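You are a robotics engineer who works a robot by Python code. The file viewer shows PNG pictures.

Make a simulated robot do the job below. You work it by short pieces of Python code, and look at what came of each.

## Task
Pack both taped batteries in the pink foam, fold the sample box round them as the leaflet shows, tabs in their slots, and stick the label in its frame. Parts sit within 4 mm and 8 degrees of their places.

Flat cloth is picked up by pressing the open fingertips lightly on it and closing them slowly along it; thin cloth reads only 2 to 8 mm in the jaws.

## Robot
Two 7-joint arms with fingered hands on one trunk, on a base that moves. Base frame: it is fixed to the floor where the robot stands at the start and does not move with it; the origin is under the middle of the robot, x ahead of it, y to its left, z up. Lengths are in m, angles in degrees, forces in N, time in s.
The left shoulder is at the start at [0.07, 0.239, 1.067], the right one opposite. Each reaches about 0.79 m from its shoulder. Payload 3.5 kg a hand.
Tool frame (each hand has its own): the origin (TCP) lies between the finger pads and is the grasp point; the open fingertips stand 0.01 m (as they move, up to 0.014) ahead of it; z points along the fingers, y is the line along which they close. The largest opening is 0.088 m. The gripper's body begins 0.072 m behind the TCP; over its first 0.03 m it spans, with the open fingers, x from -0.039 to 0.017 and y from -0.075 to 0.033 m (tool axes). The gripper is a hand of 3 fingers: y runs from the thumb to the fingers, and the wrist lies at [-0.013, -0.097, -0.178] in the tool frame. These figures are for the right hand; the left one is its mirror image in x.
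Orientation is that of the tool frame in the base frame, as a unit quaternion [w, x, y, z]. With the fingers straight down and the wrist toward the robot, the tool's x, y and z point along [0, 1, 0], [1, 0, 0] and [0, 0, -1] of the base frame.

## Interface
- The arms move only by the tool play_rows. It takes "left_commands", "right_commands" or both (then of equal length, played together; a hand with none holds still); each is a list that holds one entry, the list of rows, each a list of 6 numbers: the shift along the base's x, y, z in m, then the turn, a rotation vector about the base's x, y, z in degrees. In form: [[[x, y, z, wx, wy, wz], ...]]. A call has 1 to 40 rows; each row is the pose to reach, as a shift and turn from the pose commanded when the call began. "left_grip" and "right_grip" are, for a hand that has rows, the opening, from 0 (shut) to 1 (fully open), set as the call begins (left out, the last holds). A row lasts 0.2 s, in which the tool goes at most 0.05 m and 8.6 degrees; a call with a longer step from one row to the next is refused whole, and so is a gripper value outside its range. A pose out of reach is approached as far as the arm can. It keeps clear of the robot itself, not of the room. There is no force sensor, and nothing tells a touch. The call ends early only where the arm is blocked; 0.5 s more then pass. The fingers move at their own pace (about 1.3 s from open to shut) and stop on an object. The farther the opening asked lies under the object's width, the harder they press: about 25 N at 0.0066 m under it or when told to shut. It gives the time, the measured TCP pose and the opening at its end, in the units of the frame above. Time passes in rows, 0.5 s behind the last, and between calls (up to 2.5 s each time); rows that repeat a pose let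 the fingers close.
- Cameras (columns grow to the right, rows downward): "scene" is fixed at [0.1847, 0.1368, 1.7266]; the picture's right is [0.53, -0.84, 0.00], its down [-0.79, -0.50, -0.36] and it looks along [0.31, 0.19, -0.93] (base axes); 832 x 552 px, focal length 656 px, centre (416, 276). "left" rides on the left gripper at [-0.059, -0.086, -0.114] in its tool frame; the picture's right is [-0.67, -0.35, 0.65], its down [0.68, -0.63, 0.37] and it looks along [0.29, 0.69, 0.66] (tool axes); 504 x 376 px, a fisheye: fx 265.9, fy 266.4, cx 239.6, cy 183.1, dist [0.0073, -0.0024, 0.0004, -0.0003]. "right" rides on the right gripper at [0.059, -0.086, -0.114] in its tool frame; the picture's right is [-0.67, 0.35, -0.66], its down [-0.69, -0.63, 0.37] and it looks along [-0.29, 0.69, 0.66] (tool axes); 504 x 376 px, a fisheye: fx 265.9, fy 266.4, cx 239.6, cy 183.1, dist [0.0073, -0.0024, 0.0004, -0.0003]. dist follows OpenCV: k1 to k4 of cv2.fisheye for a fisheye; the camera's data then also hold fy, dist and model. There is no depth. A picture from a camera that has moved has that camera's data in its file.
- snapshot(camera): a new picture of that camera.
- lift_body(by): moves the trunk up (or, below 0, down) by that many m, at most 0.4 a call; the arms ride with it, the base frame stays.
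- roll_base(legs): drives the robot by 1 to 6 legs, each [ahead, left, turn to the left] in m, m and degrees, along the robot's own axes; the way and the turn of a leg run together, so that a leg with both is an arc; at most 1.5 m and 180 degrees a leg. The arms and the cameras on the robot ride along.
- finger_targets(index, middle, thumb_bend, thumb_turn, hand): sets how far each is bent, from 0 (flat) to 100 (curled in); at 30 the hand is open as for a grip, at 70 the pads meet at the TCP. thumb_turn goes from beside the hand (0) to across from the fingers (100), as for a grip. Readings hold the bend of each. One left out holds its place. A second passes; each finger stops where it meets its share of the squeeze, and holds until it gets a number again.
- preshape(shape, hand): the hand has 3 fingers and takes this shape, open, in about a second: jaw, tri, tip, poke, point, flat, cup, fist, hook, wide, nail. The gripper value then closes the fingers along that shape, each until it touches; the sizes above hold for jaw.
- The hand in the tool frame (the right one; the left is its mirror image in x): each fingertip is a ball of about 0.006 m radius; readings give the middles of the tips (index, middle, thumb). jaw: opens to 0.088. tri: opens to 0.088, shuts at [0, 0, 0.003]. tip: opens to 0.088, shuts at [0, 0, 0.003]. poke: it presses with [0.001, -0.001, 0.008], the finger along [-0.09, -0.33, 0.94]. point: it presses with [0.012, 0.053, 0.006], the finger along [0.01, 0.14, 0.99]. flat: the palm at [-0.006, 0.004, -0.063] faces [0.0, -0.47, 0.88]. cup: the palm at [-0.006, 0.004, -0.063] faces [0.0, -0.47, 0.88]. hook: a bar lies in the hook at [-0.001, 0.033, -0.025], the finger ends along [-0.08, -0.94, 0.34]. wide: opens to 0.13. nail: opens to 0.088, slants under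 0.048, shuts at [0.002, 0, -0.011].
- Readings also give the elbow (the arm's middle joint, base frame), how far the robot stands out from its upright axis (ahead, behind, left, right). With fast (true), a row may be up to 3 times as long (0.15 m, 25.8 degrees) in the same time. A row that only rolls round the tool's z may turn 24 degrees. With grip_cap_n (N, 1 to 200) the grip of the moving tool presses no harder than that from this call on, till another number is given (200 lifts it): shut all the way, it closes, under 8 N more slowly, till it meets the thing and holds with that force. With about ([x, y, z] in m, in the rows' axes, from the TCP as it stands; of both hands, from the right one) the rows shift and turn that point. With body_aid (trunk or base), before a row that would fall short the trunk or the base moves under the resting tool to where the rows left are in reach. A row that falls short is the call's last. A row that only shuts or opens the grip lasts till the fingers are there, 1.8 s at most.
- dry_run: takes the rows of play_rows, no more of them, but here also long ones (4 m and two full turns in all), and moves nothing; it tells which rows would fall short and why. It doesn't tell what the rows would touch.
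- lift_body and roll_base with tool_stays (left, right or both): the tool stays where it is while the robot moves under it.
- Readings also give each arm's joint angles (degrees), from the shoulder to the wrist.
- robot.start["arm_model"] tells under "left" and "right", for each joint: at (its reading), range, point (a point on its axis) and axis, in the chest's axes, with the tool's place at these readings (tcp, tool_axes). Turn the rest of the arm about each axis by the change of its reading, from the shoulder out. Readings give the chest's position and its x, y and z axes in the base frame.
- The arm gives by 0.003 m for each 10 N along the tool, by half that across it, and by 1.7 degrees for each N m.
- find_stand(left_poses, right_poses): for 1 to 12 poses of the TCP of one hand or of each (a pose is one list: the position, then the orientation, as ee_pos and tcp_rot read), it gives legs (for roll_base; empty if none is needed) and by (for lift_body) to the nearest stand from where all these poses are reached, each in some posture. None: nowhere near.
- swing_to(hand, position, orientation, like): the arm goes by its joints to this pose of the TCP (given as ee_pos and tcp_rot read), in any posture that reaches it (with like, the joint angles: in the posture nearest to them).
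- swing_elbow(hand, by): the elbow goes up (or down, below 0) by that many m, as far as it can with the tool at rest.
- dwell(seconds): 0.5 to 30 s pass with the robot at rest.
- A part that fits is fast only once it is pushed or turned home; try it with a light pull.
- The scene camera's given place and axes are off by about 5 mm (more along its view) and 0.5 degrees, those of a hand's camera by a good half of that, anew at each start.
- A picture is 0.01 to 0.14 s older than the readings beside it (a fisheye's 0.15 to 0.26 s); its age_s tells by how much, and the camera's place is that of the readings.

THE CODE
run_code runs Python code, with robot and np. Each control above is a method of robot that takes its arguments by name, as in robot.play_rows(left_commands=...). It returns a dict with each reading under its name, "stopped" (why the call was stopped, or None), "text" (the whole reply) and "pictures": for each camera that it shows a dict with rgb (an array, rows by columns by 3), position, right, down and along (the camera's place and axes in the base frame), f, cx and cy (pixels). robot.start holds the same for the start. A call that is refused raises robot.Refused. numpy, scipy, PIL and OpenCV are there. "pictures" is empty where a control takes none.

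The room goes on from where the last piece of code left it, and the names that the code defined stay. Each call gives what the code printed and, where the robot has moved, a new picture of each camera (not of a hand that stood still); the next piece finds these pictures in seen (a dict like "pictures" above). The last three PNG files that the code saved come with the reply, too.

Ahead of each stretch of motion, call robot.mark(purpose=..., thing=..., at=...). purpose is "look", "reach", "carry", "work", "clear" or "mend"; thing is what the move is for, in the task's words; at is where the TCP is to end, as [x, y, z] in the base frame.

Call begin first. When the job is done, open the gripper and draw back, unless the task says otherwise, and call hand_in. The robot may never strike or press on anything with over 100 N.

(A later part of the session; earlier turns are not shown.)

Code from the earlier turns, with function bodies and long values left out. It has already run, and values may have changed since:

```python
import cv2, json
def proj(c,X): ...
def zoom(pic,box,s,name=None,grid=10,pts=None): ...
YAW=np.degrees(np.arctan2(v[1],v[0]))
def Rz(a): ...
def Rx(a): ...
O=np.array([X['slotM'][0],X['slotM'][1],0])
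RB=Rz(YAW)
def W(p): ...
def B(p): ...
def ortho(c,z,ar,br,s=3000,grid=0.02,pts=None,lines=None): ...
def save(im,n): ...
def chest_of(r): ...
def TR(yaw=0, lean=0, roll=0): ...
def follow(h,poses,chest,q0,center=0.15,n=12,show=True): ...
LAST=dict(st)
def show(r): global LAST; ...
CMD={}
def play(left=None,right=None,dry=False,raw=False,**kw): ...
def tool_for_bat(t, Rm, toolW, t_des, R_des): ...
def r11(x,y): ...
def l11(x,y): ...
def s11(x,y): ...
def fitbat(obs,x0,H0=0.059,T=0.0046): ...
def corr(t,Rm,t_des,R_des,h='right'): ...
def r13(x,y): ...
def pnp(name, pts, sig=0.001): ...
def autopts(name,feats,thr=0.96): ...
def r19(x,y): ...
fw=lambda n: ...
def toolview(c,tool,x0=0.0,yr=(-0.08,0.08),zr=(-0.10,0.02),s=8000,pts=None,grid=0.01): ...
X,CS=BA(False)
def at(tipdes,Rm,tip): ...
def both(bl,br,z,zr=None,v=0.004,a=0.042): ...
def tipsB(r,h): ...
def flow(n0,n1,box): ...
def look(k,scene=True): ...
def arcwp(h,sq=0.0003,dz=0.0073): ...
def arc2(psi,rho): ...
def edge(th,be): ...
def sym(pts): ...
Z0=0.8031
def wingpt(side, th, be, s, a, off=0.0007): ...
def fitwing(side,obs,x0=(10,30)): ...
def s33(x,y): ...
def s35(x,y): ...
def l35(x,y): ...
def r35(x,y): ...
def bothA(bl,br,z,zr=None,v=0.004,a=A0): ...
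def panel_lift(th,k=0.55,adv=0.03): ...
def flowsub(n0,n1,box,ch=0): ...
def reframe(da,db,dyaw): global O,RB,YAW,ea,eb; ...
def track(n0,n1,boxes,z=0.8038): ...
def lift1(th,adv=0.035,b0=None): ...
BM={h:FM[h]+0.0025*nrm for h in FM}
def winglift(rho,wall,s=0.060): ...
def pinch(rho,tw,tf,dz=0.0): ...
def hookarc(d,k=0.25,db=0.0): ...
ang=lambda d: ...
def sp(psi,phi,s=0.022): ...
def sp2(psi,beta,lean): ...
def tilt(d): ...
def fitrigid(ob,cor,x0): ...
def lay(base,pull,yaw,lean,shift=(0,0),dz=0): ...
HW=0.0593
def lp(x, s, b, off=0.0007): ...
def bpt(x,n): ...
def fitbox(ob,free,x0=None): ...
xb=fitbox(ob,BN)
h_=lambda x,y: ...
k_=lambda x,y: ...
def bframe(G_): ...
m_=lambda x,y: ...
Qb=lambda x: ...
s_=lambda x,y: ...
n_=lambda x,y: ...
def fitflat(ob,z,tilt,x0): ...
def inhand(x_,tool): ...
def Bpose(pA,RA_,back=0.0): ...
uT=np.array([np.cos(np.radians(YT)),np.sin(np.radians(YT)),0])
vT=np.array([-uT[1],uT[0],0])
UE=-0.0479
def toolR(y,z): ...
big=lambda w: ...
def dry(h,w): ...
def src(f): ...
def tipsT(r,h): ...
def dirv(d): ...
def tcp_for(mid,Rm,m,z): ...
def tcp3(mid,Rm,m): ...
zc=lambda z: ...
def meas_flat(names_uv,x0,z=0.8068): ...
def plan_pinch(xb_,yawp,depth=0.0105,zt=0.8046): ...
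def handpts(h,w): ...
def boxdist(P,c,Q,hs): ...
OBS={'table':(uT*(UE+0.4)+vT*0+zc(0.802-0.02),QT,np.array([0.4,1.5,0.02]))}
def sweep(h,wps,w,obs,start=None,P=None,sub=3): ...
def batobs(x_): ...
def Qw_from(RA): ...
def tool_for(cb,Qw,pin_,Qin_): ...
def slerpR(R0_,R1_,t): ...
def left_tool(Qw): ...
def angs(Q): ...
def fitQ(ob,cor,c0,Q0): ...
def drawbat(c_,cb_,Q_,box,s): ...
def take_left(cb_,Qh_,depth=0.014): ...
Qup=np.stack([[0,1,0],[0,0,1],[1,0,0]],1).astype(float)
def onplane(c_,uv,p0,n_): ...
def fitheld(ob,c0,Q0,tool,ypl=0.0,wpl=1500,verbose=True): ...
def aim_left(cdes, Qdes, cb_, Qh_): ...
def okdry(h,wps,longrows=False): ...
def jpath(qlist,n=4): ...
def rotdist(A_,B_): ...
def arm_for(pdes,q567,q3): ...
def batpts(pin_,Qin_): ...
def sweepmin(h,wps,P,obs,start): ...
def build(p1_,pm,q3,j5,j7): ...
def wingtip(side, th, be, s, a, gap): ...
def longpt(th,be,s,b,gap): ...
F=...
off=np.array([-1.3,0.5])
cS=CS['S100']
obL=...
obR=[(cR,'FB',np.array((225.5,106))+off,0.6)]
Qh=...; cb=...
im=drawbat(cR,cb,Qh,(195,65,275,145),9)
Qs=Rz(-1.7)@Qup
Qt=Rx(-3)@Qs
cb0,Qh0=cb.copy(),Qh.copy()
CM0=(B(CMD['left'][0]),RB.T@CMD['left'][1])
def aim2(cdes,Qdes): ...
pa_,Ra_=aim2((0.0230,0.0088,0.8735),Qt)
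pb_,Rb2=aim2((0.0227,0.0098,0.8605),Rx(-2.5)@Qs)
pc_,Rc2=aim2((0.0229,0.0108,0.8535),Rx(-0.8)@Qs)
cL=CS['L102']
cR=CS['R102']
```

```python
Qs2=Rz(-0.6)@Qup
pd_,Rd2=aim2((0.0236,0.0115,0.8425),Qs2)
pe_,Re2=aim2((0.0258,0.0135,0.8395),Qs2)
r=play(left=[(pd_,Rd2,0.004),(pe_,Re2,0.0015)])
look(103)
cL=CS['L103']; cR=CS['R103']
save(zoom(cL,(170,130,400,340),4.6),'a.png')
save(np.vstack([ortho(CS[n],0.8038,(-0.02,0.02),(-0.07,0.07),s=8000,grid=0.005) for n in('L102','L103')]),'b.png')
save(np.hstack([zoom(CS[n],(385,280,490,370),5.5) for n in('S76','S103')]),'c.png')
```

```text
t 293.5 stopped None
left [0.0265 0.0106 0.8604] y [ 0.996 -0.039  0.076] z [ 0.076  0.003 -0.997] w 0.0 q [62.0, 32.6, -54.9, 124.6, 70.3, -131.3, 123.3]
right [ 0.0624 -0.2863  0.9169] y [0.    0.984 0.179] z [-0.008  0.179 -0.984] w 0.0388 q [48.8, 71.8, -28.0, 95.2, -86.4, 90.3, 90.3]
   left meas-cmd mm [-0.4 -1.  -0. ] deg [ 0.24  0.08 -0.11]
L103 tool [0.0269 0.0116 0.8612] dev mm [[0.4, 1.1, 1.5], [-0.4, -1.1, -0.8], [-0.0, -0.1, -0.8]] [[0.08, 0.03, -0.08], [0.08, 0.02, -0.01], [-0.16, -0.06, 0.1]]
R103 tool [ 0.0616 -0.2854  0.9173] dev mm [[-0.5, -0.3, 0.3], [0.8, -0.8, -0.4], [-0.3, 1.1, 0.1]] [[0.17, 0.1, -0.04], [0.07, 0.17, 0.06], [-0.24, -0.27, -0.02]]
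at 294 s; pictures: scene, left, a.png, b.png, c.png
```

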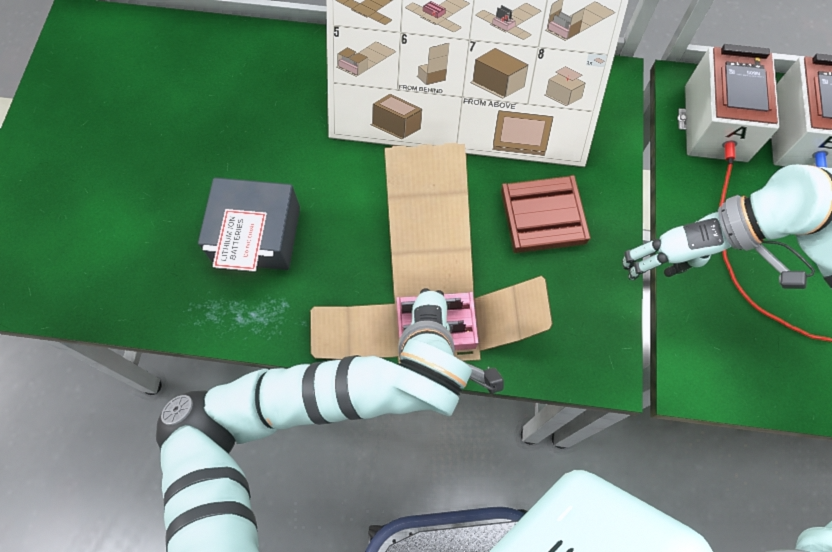

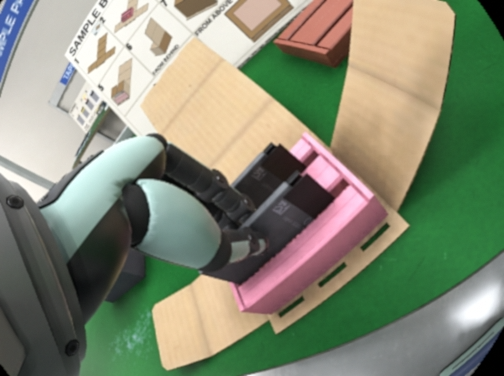

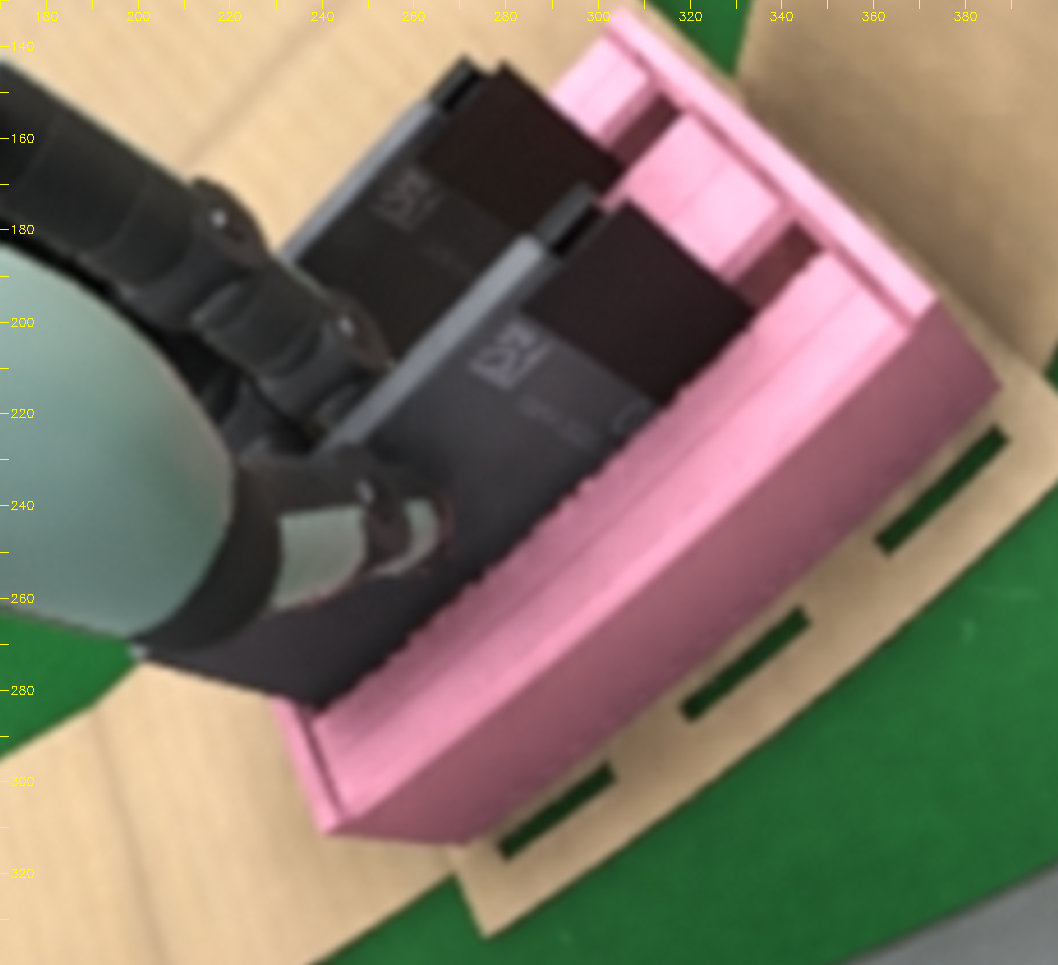

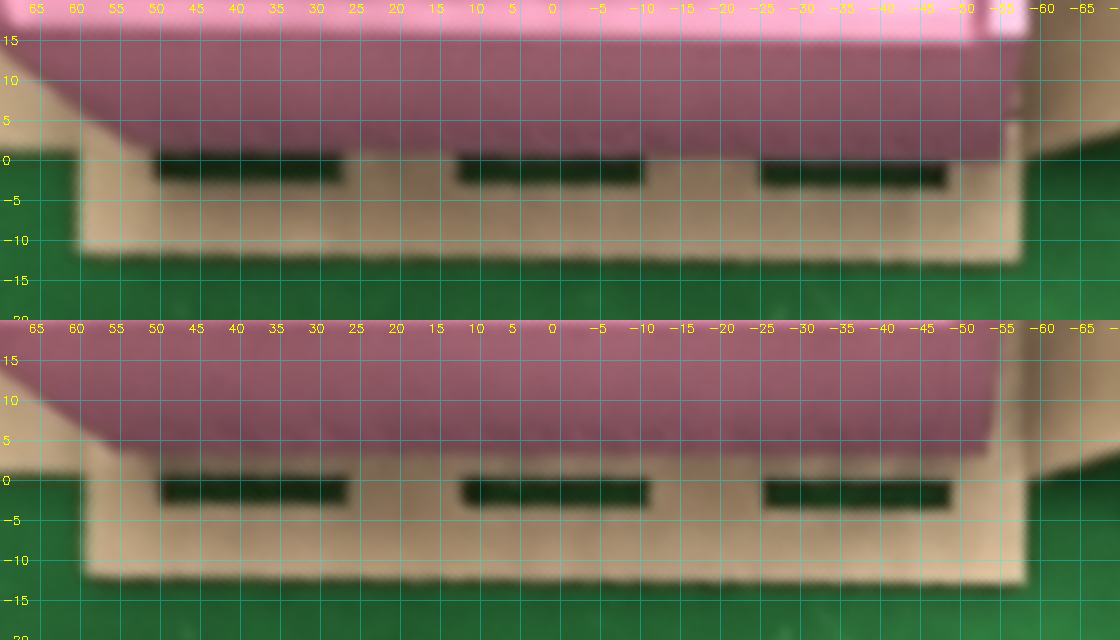

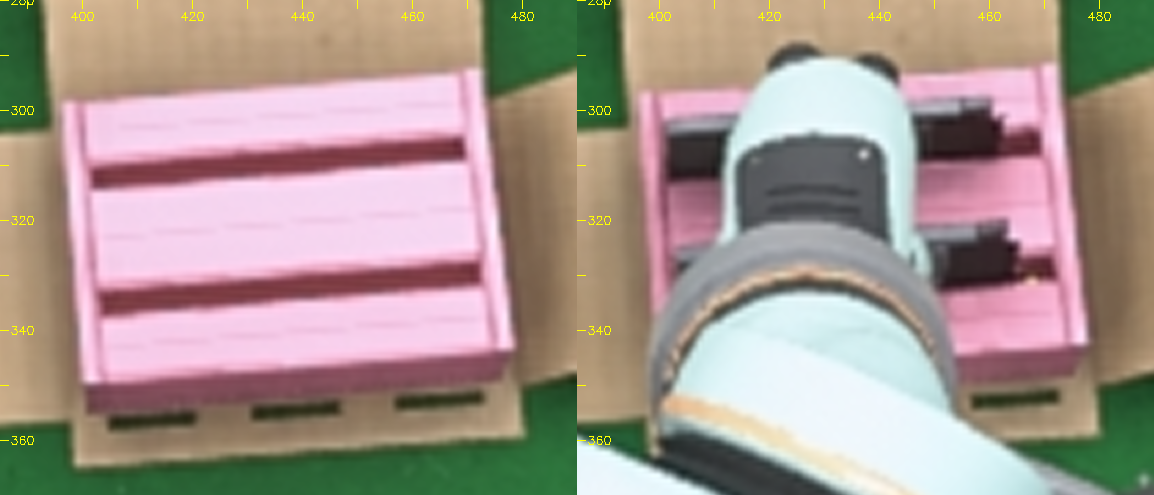

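```python
p0=B(CMD['left'][0])
robot.mark(purpose='clear',thing='battery 2 (let go in the front slot)',at=W(p0+zc(0.055)).tolist())
r=play(left=[(p0,None),(p0,None),(p0+np.array([-0.0005,0,0.016]),None,0.008),(p0+np.array([-0.002,0,0.05]),None,0.035),(p0+np.array([-0.002,0,0.053]),None)],left_grip=0.14)
look(104)
cL=CS['L104']; cR=CS['R104']
save(zoom(cL,(160,110,440,376),3.9),'a.png')
save(zoom(cR,(175,60,285,170),8,grid=5),'c.png')
```

```text
t 296.1 stopped None
left [0.0248 0.0125 0.9134] y [ 0.996 -0.039  0.075] z [ 0.075  0.    -0.997] w 0.013 q [69.2, 33.7, -51.3, 126.9, 86.1, -141.3, 132.1]
right [ 0.0624 -0.2863  0.9168] y [0.    0.984 0.179] z [-0.008  0.179 -0.984] w 0.0388 q [48.8, 71.8, -28.0, 95.2, -86.5, 90.3, 90.3]
   left meas-cmd mm [-0.1  1.  -0. ] deg [ 0.09  0.13 -0.11]
L104 tool [0.0251 0.0122 0.9144] dev mm [[0.5, 0.3, 1.9], [-0.3, 0.3, -1.0], [-0.2, -0.6, -0.9]] [[0.05, -0.01, -0.03], [0.02, 0.07, -0.04], [-0.07, -0.06, 0.07]]
R104 tool [ 0.0616 -0.2855  0.9172] dev mm [[-0.5, -0.4, 0.3], [0.8, -0.8, -0.4], [-0.3, 1.2, 0.2]] [[0.17, 0.11, -0.04], [0.07, 0.17, 0.06], [-0.24, -0.28, -0.02]]
at 296 s; pictures: scene, left, a.png, c.png
```

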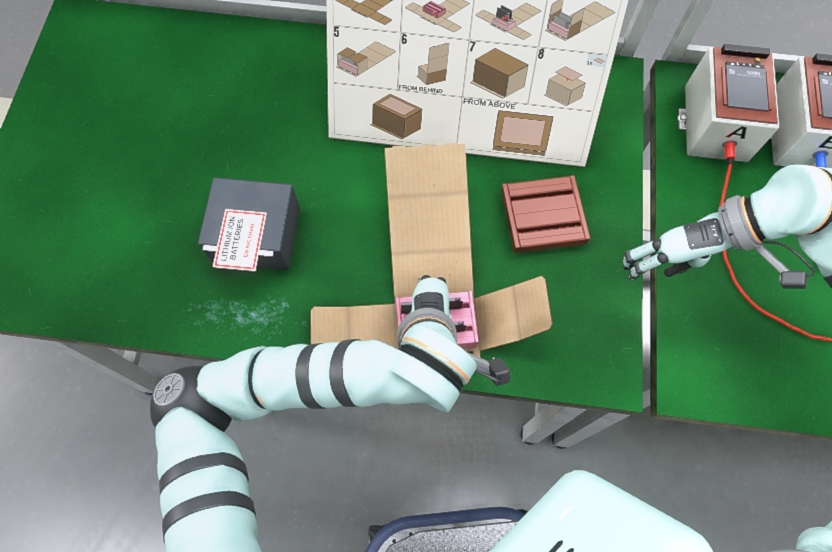

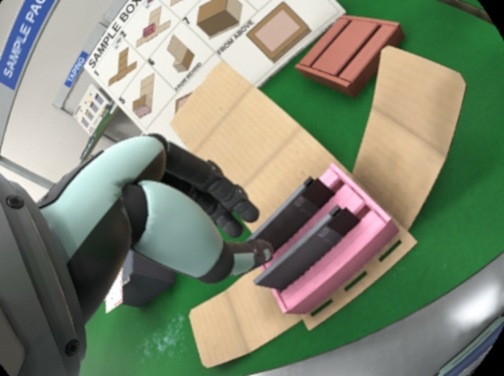

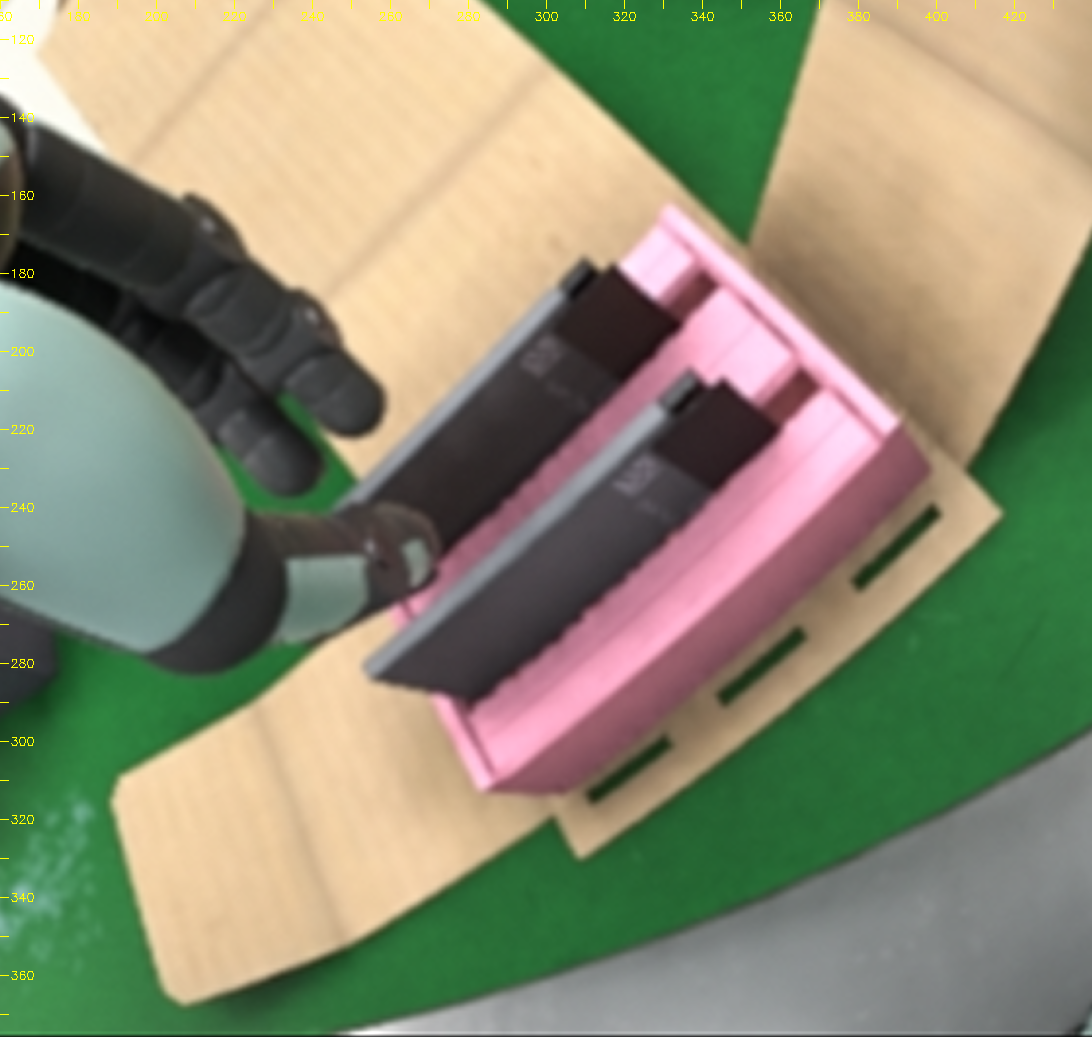

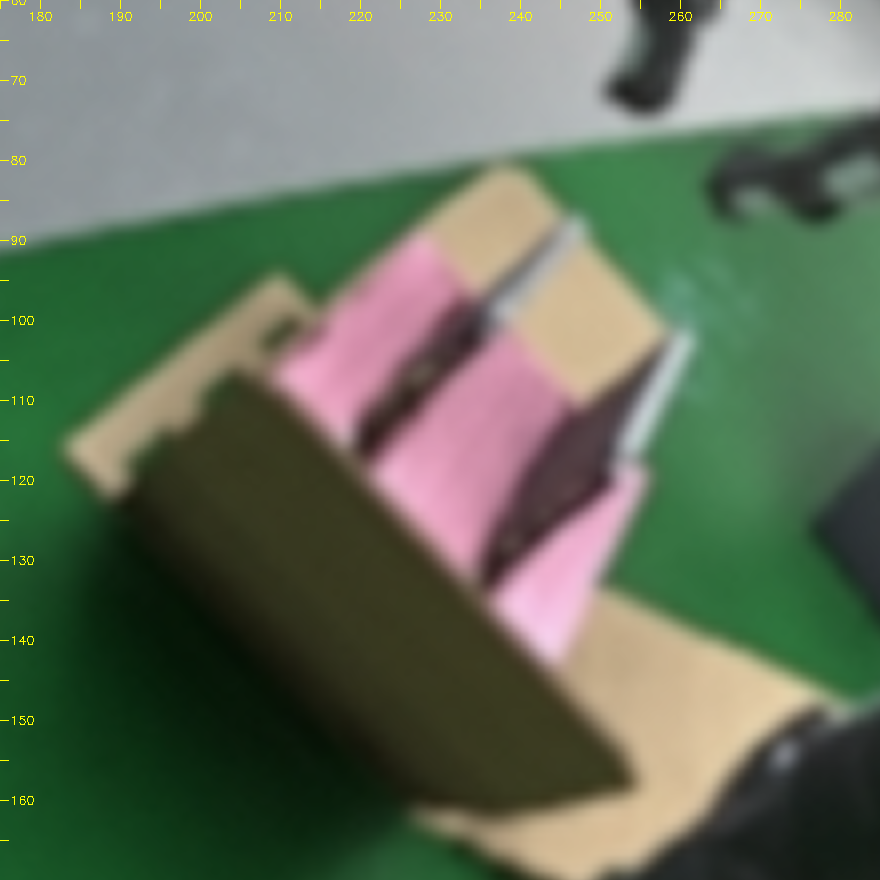

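```python
save(zoom(cL,(330,30,490,250),5,grid=10),'a.png')
save(zoom(cL,(160,40,340,220),5.5,grid=10),'b.png')
save(zoom(CS['S104'],(300,130,570,370),4,grid=10),'c.png')
```

```text
at 296 s; pictures: a.png, b.png, c.png
```

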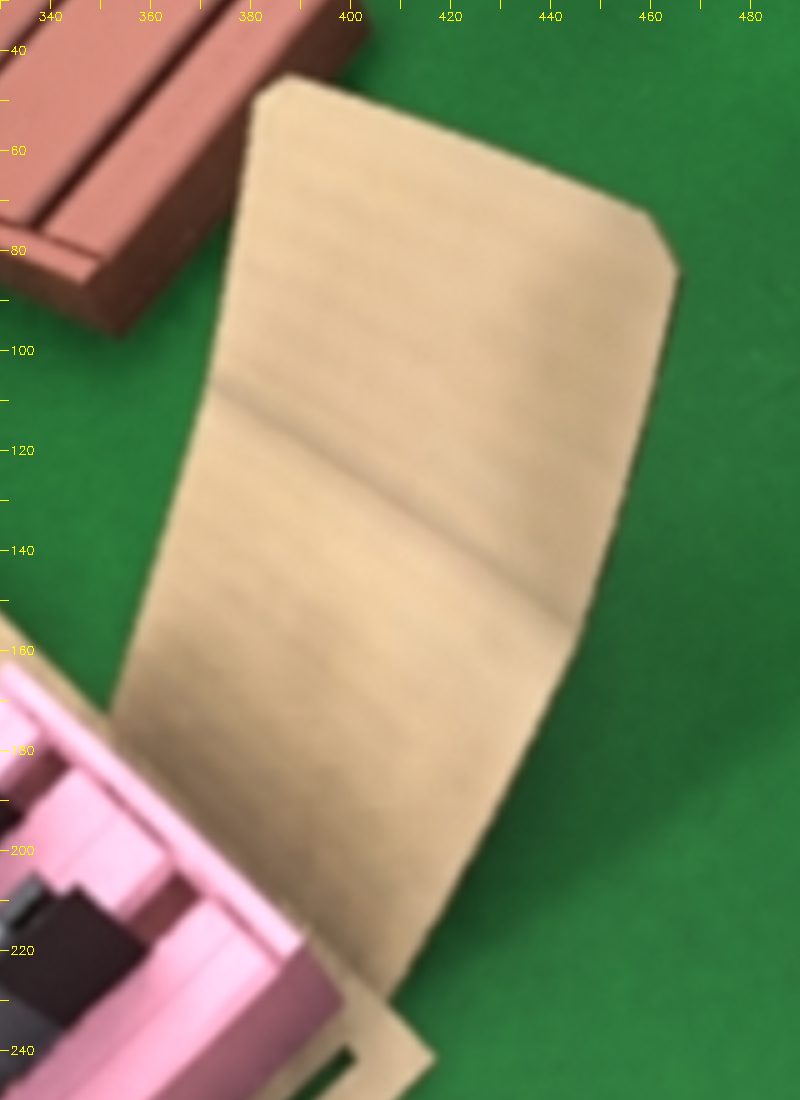

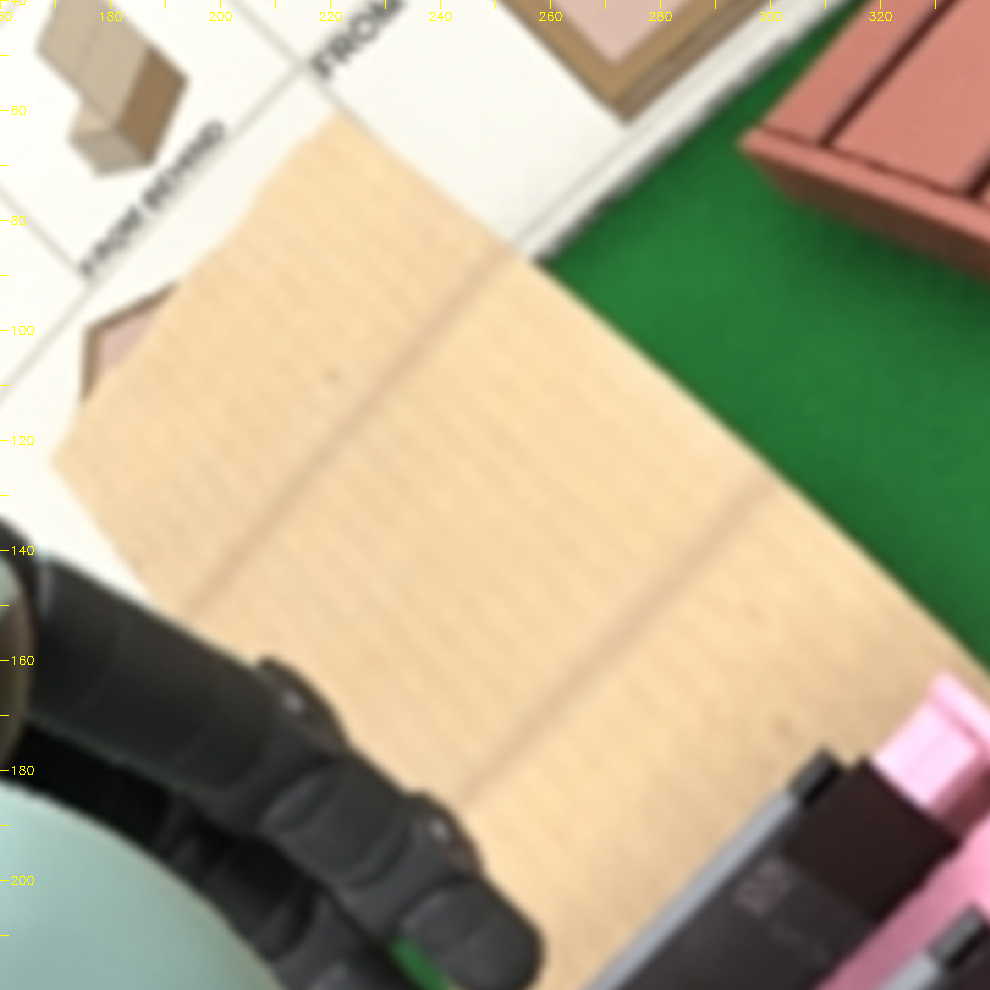

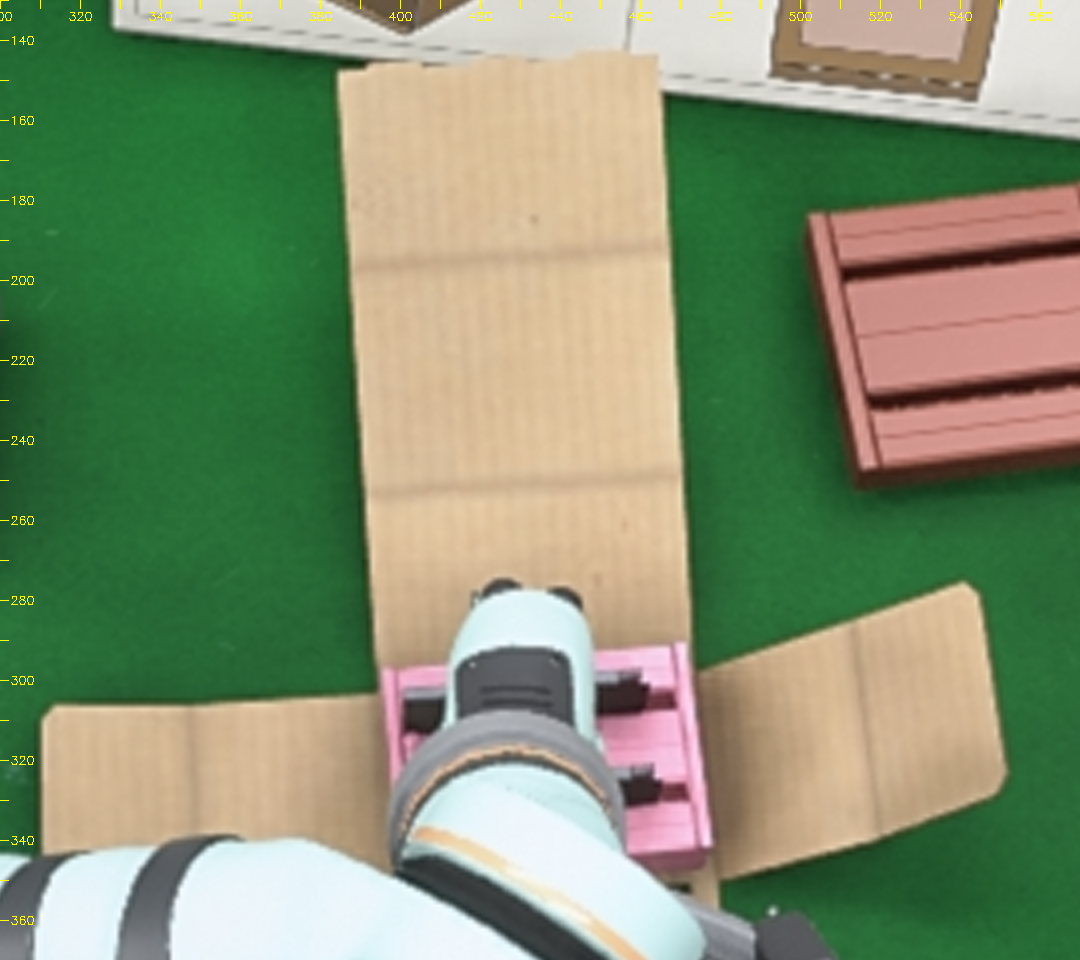

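```python
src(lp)
cS=CS['S104']; cL=CS['L104']
ob=[(cL,'lipL',(308.8,330.5)),(cL,'lipR',(417,241.3)),(cL,'sL',(321,307)),(cL,'sM',(355,280.5)),(cL,'sR',(389.5,250)),
(cL,'LcF',(248,353)),(cL,'LcB',(224,290)),(cL,'Le1F',(207,368)),(cL,'Le2F',(201.5,364)),(cL,'Le1B',(190.3,309)),(cL,'Le2B',(188.3,315)),
(cL,'RcB',(371.8,106)),(cL,'RcF',(445.5,158)),(cL,'Re1B',(381,49.5)),(cL,'Re2B',(387.5,44.8)),(cL,'Re2F',(459.5,72.5)),(cL,'Re1F',(466,84)),
(cL,(0.074,-HW),(301.5,126.5)),(cL,(0.159,-HW),(253,84)),(cL,(0.231,-HW),(222,60.5)),(cL,(0.231,HW),(169,124)),
(cS,(0.074,HW),(391.3,253.3)),(cS,(0.074,-HW),(470.5,248.5)),(cS,(0.159,HW),(387.3,197.3)),(cS,(0.159,-HW),(467.3,191)),(cS,(0.231,HW),(384.5,148)),(cS,(0.231,-HW),(464.5,143.7)),
(cS,'LcB',(347.5,305.5)),(cS,'Le1B',(313,306.3)),(cS,'Le2B',(310.3,310)),(cS,'RcB',(513,285.5)),(cS,'RcF',(519.5,339)),(cS,'Re1B',(541,275.3)),(cS,'Re2B',(544.5,278.5)),(cS,'Re2F',(551.7,323)),(cS,'Re1F',(549.3,328))]
ob=[(c_,n,np.array(uv,float)) for c_,n,uv in ob]
xb=fitbox(ob,['a','b','yaw','wL','fL','wR','fR','back','lid','front'],xb)
print(np.round(bpt(xb,'Le2F'),4),np.round(bpt(xb,'LcF'),4),np.round(bpt(xb,'Re2F'),4))
```

```text
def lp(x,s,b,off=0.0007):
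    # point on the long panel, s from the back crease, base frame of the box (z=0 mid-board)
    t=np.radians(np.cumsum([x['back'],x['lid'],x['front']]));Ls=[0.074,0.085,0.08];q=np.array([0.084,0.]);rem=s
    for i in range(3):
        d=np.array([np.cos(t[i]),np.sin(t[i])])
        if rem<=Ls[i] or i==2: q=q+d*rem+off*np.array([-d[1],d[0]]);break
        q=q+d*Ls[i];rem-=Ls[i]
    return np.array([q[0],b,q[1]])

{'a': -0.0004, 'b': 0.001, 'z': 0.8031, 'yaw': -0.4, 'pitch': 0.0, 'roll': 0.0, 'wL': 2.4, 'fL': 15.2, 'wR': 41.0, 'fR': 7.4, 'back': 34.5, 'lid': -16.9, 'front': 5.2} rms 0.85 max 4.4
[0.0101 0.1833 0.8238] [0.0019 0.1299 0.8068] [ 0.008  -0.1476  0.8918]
at 296 s; pictures: none, as the robot has not moved
```

```python
# refresh the frame on the blank
Wkeep={k:(W(v[0]),RB@v[1],v[2]) for k,v in OBS.items()}
uTw,vTw=RB@uT,RB@vT; edgeW=W(uT*UE)
reframe(xb['a'],xb['b'],xb['yaw']); xb.update(a=0,b=0,yaw=0)
OBS={k:(B(v[0]),RB.T@v[1],v[2]) for k,v in Wkeep.items()}
uT,vT=RB.T@uTw,RB.T@vTw; UE=B(edgeW)@uT; print(O,YAW,UE)
robot.mark(purpose='reach',thing='right wall of the box (flat fingers)',at=W(at(wingtip(-1,41,7.4,0.11,0.066,0.012),TR(90,-10),BM['right'])).tolist())
r=robot.preshape(shape='flat',hand='right'); show(r)
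print(np.round(tipsT(r,'right'),4),r['right_bend'])
look(105)
save(zoom(CS['R105'],(150,40,504,376),3),'a.png')
save(zoom(CS['S105'],(540,170,832,330),4),'b.png')
```

```text
[0.4043 0.2282 0.    ] 36.356792401422894 -0.04725011420445677
t 297.0 stopped None
left [0.0252 0.0117 0.9131] y [ 0.997 -0.032  0.074] z [ 0.074  0.003 -0.997] w 0.013 q [69.2, 33.7, -51.3, 126.9, 86.1, -141.3, 132.1]
right [ 0.0646 -0.287   0.9169] y [-0.006  0.984  0.179] z [-0.009  0.179 -0.984] w 0.0806 q [48.8, 71.8, -28.0, 95.2, -86.4, 90.3, 90.3]
[[ 0.0085  0.0783 -0.0173]
 [-0.0086  0.0869 -0.0137]
 [ 0.0414  0.0432 -0.0374]] [3.0, 2.0, 34.0, 18.0]
L105 tool [0.0255 0.0113 0.9142] dev mm [[0.5, 0.3, 1.8], [-0.3, 0.4, -1.1], [-0.2, -0.6, -0.7]] [[0.05, -0.02, -0.03], [0.07, 0.1, -0.04], [-0.12, -0.08, 0.07]]
R105 tool [ 0.0638 -0.2861  0.9173] dev mm [[-0.5, -0.3, 0.3], [0.7, -0.8, -0.4], [-0.3, 1.2, 0.1]] [[0.16, 0.11, -0.04], [0.07, 0.17, 0.06], [-0.23, -0.28, -0.02]]
at 297 s; pictures: scene, right, a.png, b.png
```

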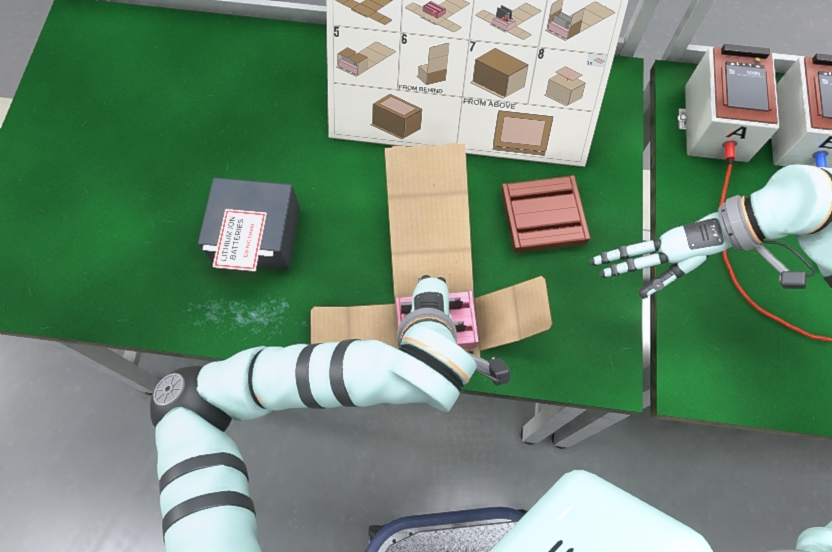

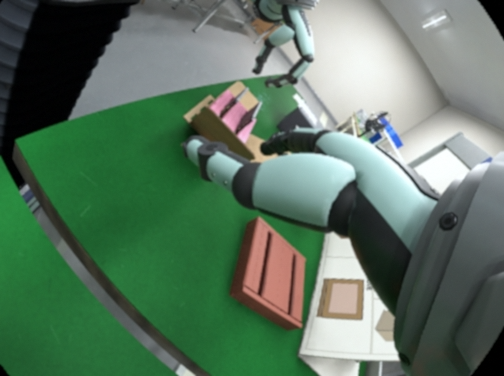

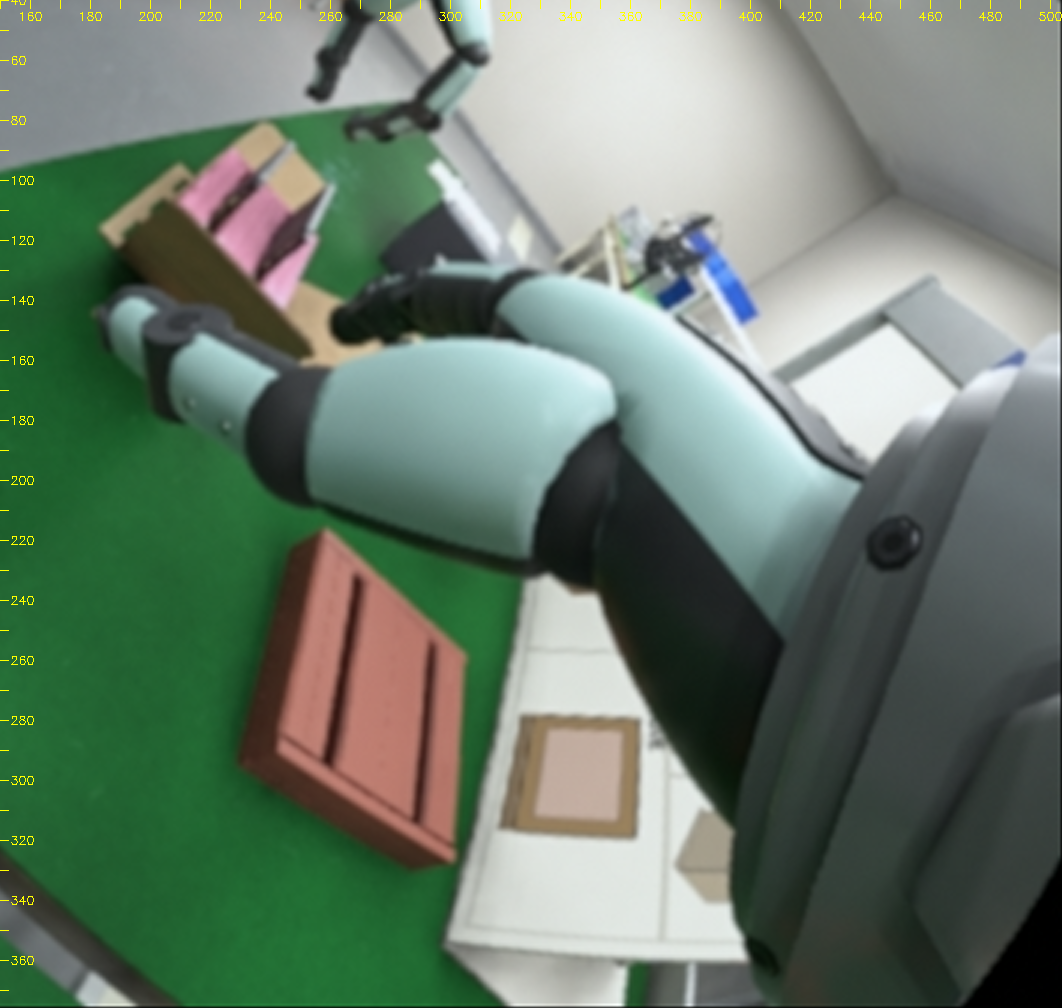

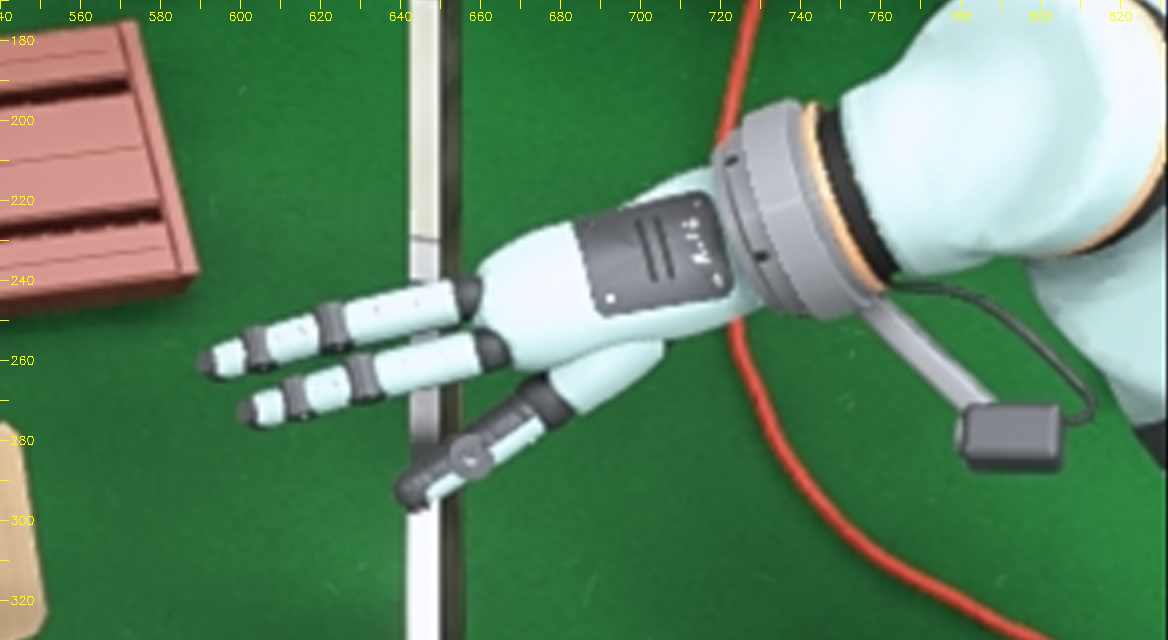

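```python
def panels(x):
    out={}
    for nm,sd in(('L',1),('R',-1)):
        th,be=x['w'+nm],x['f'+nm]
        for part,s0_,s1_,ang in(('wall',0,0.0705,th),('flap',0.0705,0.1267,th+be)):
            p0=wingpt(sd,th,be,s0_+1e-9,0.0418,0);p1=wingpt(sd,th,be,s1_,0.0418,0)
            d=(p1-p0)/np.linalg.norm(p1-p0); e=np.array([1.,0,0])
            out[part+nm]=((p0+p1)/2,np.stack([e,d,np.cross(e,d)],1),np.array([0.0403,(s1_-s0_)/2,0.0007]))
    for part,s0_,s1_ in(('back',0,0.074),('lid',0.074,0.159),('front',0.159,0.2335)):
        p0=lp(x,s0_+1e-9,0,0)+zc(Z0);p1=lp(x,s1_,0,0)+zc(Z0);d=(p1-p0)/np.linalg.norm(p1-p0);e=np.array([0,1.,0])
        out[part]=((p0+p1)/2,np.stack([d,e,np.cross(d,e)],1),np.array([(s1_-s0_)/2,HW,0.0007]))
    return out
def flatpts(h='right'):
    P=[]
    def chain(ch_):
        for A_,B_ in zip(ch_[:-1],ch_[1:]):
            for t in(0,.25,.5,.75,1): P.append(np.array(A_)*(1-t)+np.array(B_)*t)
    chain([(0.0089,0.0824,-0.0229,0.006),(0.009,0.068,-0.034,0.008),(0.009,0.050,-0.049,0.009),(0.009,0.022,-0.072,0.011)])
    chain([(-0.0087,0.0883,-0.0155,0.006),(-0.009,0.073,-0.028,0.008),(-0.010,0.053,-0.045,0.009),(-0.013,0.022,-0.072,0.011)])
    chain([(0.0414,0.0432,-0.0374,0.007),(0.033,0.026,-0.046,0.009),(0.020,0.002,-0.060,0.013),(0.004,-0.026,-0.085,0.018)])
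    for x in(-0.027,0.005):
        for y,z in((0.015,-0.084),(-0.02,-0.088),(-0.06,-0.09),(-0.0,-0.11)): P.append(np.array([x,y,z,0.013]))
    P+= [np.array([-0.013,-0.06,-0.135,0.042]),np.array([-0.013,-0.097,-0.178,0.05]),np.array([0.062,-0.09,-0.12,0.022])]
    P=np.array(P)
    if h=='left': P[:,0]*=-1
    return P
def ptsB(P,p,Rm): return np.array(p)+P[:,:3]@(RB.T@Rm).T
def report(P,p,Rm,obs,thr=0.012):
    X_=ptsB(P,p,Rm); s=''
    for n,(c_,Q_,hs) in obs.items():
        d=boxdist(X_,c_,Q_,hs)-P[:,3];k=d.argmin()
        if d[k]<thr: s+=' %s %.1f@%s'%(n,d[k]*1000,np.round(P[k,:3]*1000).astype(int).tolist())
    return s
def handhand(P1,p1,R1,P2,p2,R2):
    d=np.linalg.norm(ptsB(P1,p1,R1)[:,None]-ptsB(P2,p2,R2)[None],axis=-1)-P1[:,3][:,None]-P2[:,3][None]; return d.min()
TH=np.array([0,-0.0238,0.003]); PL=handpts('left',0.035); PRf=flatpts()
fixed={'table':OBS['table'],'rack':OBS['rack'],'disp':OBS['disp'],'bats':(np.array([0.042,0.005,0.85]),np.eye(3),np.array([0.02,0.044,0.02]))}
aL,aR=0.024,0.066
def Lpose(th,be,s,lean,roll,gap=0.0067,a=None):
    Rm=TR(-90,lean,roll); return at(wingtip(1,th,be,s,aL if a is None else a,gap),Rm,TH),Rm
def Rpose(th,be,s,gap=0.0058,lean=-10):
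    Rm=TR(90,lean); return at(wingtip(-1,th,be,s,aR,gap),Rm,BM['right']),Rm
steps=[((2.4,15.2,0.1115,-40,32,0.0085),(41,7.4,0.109,0.010)),
((8,26,0.110,-40,36),(48,18,0.109)),((20,30,0.109,-40,42),(62,22,0.109)),((35,30,0.108,-40,48),(76,22,0.109)),((55,30,0.108,-40,55),(87,22,0.109)),((72,30,0.108,-40,60),(89,22,0.109)),((89,30,0.108,-38,62),(89,22,0.109)),
((89,30,0.108,-38,62),(90,40,0.109)),((89,30,0.108,-38,62),(90,60,0.108)),((89,30,0.108,-38,62),(90,75,0.107)),((89,30,0.108,-38,62),(90,90,0.107)),
((90,48,0.108,-30,64),(90,90,0.107)),((90,65,0.107,-20,65),(90,90,0.107)),((90,80,0.1065,-11,65),(90,90,0.107)),((90,90,0.1065,-5.5,65),(90,90,0.107))]
for l_,r_ in steps:
    x=dict(xb); x.update(wL=l_[0],fL=l_[1],wR=r_[0],fR=r_[1]); ob_=dict(fixed,**panels(x))
    pl,Rl=Lpose(*l_); pr,Rr=Rpose(*r_)
    print(l_[:2],r_[:2],'hh %.0f'%(handhand(PL,pl,Rl,PRf,pr,Rr)*1000),'\n   L',report(PL,pl,Rl,ob_),'\n   R',report(PRf,pr,Rr,ob_))
```

```text
(2.4, 15.2) (41, 7.4) hh 268 
   L  table 2.0@[0, -24, 3] flapL -1.3@[0, -30, -11] 
   R  flapR 3.3@[-9, 88, -16]
(8, 26) (48, 18) hh 244 
   L  flapL -0.8@[0, -24, 3] 
   R  flapR -0.9@[-9, 88, -16]
(20, 30) (62, 22) hh 208 
   L  flapL -0.8@[0, -24, 3] 
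   R  flapR -0.9@[-9, 88, -16]
(35, 30) (76, 22) hh 168 
   L  flapL -0.8@[0, -24, 3] 
   R  flapR -0.9@[-9, 88, -16]
(55, 30) (87, 22) hh 121 
   L  flapL -0.7@[0, -24, 3] 
   R  flapR -0.9@[-9, 88, -16]
(72, 30) (89, 22) hh 91 
   L  flapL -0.7@[0, -24, 3] 
   R  flapR -0.9@[-9, 88, -16]
(89, 30) (89, 22) hh 61 
   L  flapL -0.6@[0, -24, 3] 
   R  flapR -0.9@[-9, 88, -16]
(89, 30) (90, 40) hh 51 
   L  flapL -0.6@[0, -24, 3] 
   R  flapR -0.9@[-9, 88, -16]
(89, 30) (90, 60) hh 48 
   L  flapL -0.6@[0, -24, 3] 
   R  flapR -0.9@[-9, 88, -16]
(89, 30) (90, 75) hh 50 
   L  flapL -0.6@[0, -24, 3] 
   R  flapR -0.9@[-9, 88, -16]
(89, 30) (90, 90) hh 55 
   L  flapL -0.6@[0, -24, 3] 
   R  bats 4.2@[-9, 88, -16] flapR -0.9@[-9, 88, -16]
(90, 48) (90, 90) hh 38 
   L  flapL -0.6@[0, -24, 3] 
   R  bats 4.2@[-9, 88, -16] flapR -0.9@[-9, 88, -16]
(90, 65) (90, 90) hh 23 
   L  flapL -0.5@[0, -24, 3] 
   R  bats 4.2@[-9, 88, -16] flapR -0.9@[-9, 88, -16]
(90, 80) (90, 90) hh 15 
   L  bats 10.0@[0, -24, 3] flapL -0.5@[0, -24, 3] flapR 10.2@[-5, 24, 3] 
   R  bats 4.2@[-9, 88, -16] flapR -0.9@[-9, 88, -16]
(90, 90) (90, 90) hh 10 
   L  bats 3.8@[-5, 24, 3] flapL -0.5@[0, -24, 3] flapR -0.5@[-5, 24, 3] 
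   R  bats 4.2@[-9, 88, -16] flapR -0.9@[-9, 88, -16]
at 297 s; pictures: none, as the robot has not moved
```

```python
x0_=dict(xb); ob0=dict(fixed,**panels(x0_))
Rl0=TR(-90,-46,32)
def Lat(tip,Rm): return at(tip,Rm,TH),Rm
cur=CMD['left'][1]
wl_app=[(np.array([0.02,0.08,0.935]),slerpR(cur,Rl0,0.45),0.035),(Lat((0.026,0.195,0.875),Rl0)[0],Rl0,0.035),(Lat((0.026,0.200,0.822),Rl0)[0],Rl0,0.025),(Lat((0.026,0.198,0.8115),Rl0)[0],Rl0,0.006)]
tip0=wingtip(1,2.4,15.2,0.112,0.025,0.0075); print(tip0)
wl_in=[(Lat((tip0[0],tip0[1],0.8112),Rl0)[0],Rl0,0.008)]
sweep('left',wl_app,0.035,ob0); print(); sweep('left',wl_in,0.035,{k:ob0[k] for k in('table','flapL','wallL')},start=(W(wl_app[-1][0]),Rl0))
Rf=TR(90,-10)
wr_app=[(at((0.066,-0.178,0.885),Rf,BM['right']),Rf,0.03),(at((0.066,-0.160,0.866),Rf,BM['right']),Rf,0.015),(Rpose(41,7.4,0.109,0.012)[0],Rf,0.008)]
sweep('right',wr_app,0,{k:ob0[k] for k in('table','flapR','wallR','rack','back')},P=PRf)
play(left=wl_app+wl_in,right=wr_app,dry=True)
seqL=[(p[0],p[1]) for p in wl_app+wl_in]+[Lpose(*l_) for l_,r_ in steps[1:7]+steps[11:]]
dry('left',seqL)
ch=chest_of(LAST)
qs=follow('left',[(W(p[0]),p[1]) for p in seqL],ch,LAST['left_joint angles'])
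```

```text
[0.025  0.1708 0.8115]
  table      3.2 mm at TCP [0.024 0.183 0.83 ] pt [-0.    -0.024  0.003]
  rack       181.2 mm at TCP [0.025 0.011 0.913] pt [-0.005  0.024  0.003]
  disp       72.8 mm at TCP [0.024 0.185 0.841] pt [0.009 0.024 0.003]
  bats       35.7 mm at TCP [0.025 0.011 0.913] pt [-0.005  0.024  0.003]
  wallL      43.9 mm at TCP [0.024 0.183 0.83 ] pt [-0.005  0.024  0.003]
  flapL      10.5 mm at TCP [0.024 0.184 0.836] pt [-0.    -0.024  0.003]
  wallR      116.8 mm at TCP [0.025 0.011 0.913] pt [-0.005  0.024  0.003]
  flapR      125.4 mm at TCP [0.025 0.011 0.913] pt [-0.005  0.024  0.003]
  back       102.5 mm at TCP [0.025 0.011 0.913] pt [0.009 0.024 0.003]
  lid        109.6 mm at TCP [0.025 0.011 0.913] pt [ 0.01   0.028 -0.003]
  front      166.0 mm at TCP [0.025 0.011 0.913] pt [ 0.011  0.04  -0.021]

  table      2.9 mm at TCP [0.023 0.156 0.83 ] pt [-0.    -0.024  0.003]
  flapL      -0.6 mm at TCP [0.023 0.156 0.83 ] pt [-0.    -0.03  -0.011]
  wallL      30.8 mm at TCP [0.023 0.156 0.83 ] pt [-0.005  0.024  0.003]
  table      58.0 mm at TCP [ 0.057 -0.244  0.835] pt [-0.009  0.088 -0.016]
  flapR      5.3 mm at TCP [ 0.057 -0.231  0.84 ] pt [-0.009  0.088 -0.016]
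  wallR      34.2 mm at TCP [ 0.057 -0.231  0.84 ] pt [-0.009  0.088 -0.016]
  rack       79.9 mm at TCP [ 0.057 -0.244  0.835] pt [-0.009  0.088 -0.016]
  back       102.4 mm at TCP [ 0.057 -0.231  0.84 ] pt [-0.009  0.088 -0.016]
22 rows every row is in reach
left fingertips at the last pose, as now bent (base frame): [[0.335, 0.357, 0.835], [0.342, 0.369, 0.841], [0.326, 0.375, 0.82]]
right fingertips at the last pose, as now bent (base frame): [[0.536, 0.131, 0.87], [0.546, 0.148, 0.868], [0.534, 0.08, 0.883]]
every row is in reach
left fingertips at the last pose, as now bent (base frame): [[0.43, 0.231, 0.879], [0.434, 0.235, 0.893], [0.415, 0.252, 0.882]]
left [0.02  0.08  0.935] [ 45.  64. -39. 143.  43. -69.  72.] err 0.0001 worst 0.0002 elbow [-0.21  0.44  1.  ] w [-0.16  0.36  1.01]
left [0.0244 0.1803 0.8939] [ 27.  82. -40. 112.   0.  40.  24.] err 0.0000 worst 0.0001 elbow [-0.29  0.49  1.04] w [-0.21  0.47  1.  ]
left [0.0244 0.1853 0.8409] [ 25.  75. -43. 105.  -5.  44.  20.] err 0.0000 worst 0.0000 elbow [-0.29  0.48  1.01] w [-0.21  0.46  0.96]
left [0.0244 0.1833 0.8304] [ 25.  73. -43. 103.  -7.  45.  20.] err 0.0000 worst 0.0000 elbow [-0.29  0.48  1.  ] w [-0.21  0.46  0.95]
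left [0.0234 0.1561 0.8301] [ 26.  71. -43. 106.  -7.  39.  22.] err 0.0000 worst 0.0000 elbow [-0.28  0.47  0.99] w [-0.21  0.45  0.94]
left [0.0222 0.1481 0.8466] [ 25.  74. -41. 114.  -5.  26.  24.] err 0.0000 worst 0.0000 elbow [-0.29  0.48  1.  ] w [-0.21  0.44  0.96]
left [0.022  0.1378 0.8694] [ 20.  72. -35. 120.  -3.  18.  22.] err 0.0000 worst 0.0000 elbow [-0.3   0.48  0.99] w [-0.22  0.44  0.96]
left [0.0218 0.1212 0.8915] [ 17.  68. -30. 126.  -2.   8.  21.] err 0.0000 worst 0.0000 elbow [-0.31  0.47  0.97] w [-0.23  0.42  0.94]
left [0.0215 0.0918 0.9142] [ 17.  60. -29. 132.  -3.  -5.  19.] err 0.0001 worst 0.0001 elbow [-0.31  0.45  0.93] w [-0.23  0.39  0.92]
left [0.0214 0.0618 0.9247] [ 19.  52. -31. 134.  -5. -15.  17.] err 0.0000 worst 0.0000 elbow [-0.3   0.43  0.9 ] w [-0.23  0.36  0.9 ]
left [0.0214 0.0295 0.9254] [ 23.  46. -37. 135.  -6. -23.  15.] err 0.0000 worst 0.0000 elbow [-0.28  0.4   0.88] w [-0.22  0.33  0.89]
left [0.0213 0.0152 0.9167] [ 28.  46. -42. 135.  -3. -33.  12.] err 0.0001 worst 0.0001 elbow [-0.26  0.4   0.89] w [-0.2   0.32  0.89]
left [0.0213 0.0063 0.9044] [ 34.  46. -48. 136.   3. -44.   7.] err 0.0001 worst 0.0001 elbow [-0.23  0.39  0.9 ] w [-0.19  0.31  0.9 ]
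left [0.0213 0.0011 0.8922] [ 38.  46. -52. 136.  10. -53.   2.] err 0.0001 worst 0.0001 elbow [-0.21  0.38  0.9 ] w [-0.17  0.3   0.91]
left [ 0.0213 -0.0011  0.8838] [ 40.  44. -53. 135.  14. -58.  -2.] err 0.0000 worst 0.0000 elbow [-0.2   0.38  0.9 ] w [-0.17  0.29  0.91]
at 297 s; pictures: scene
```

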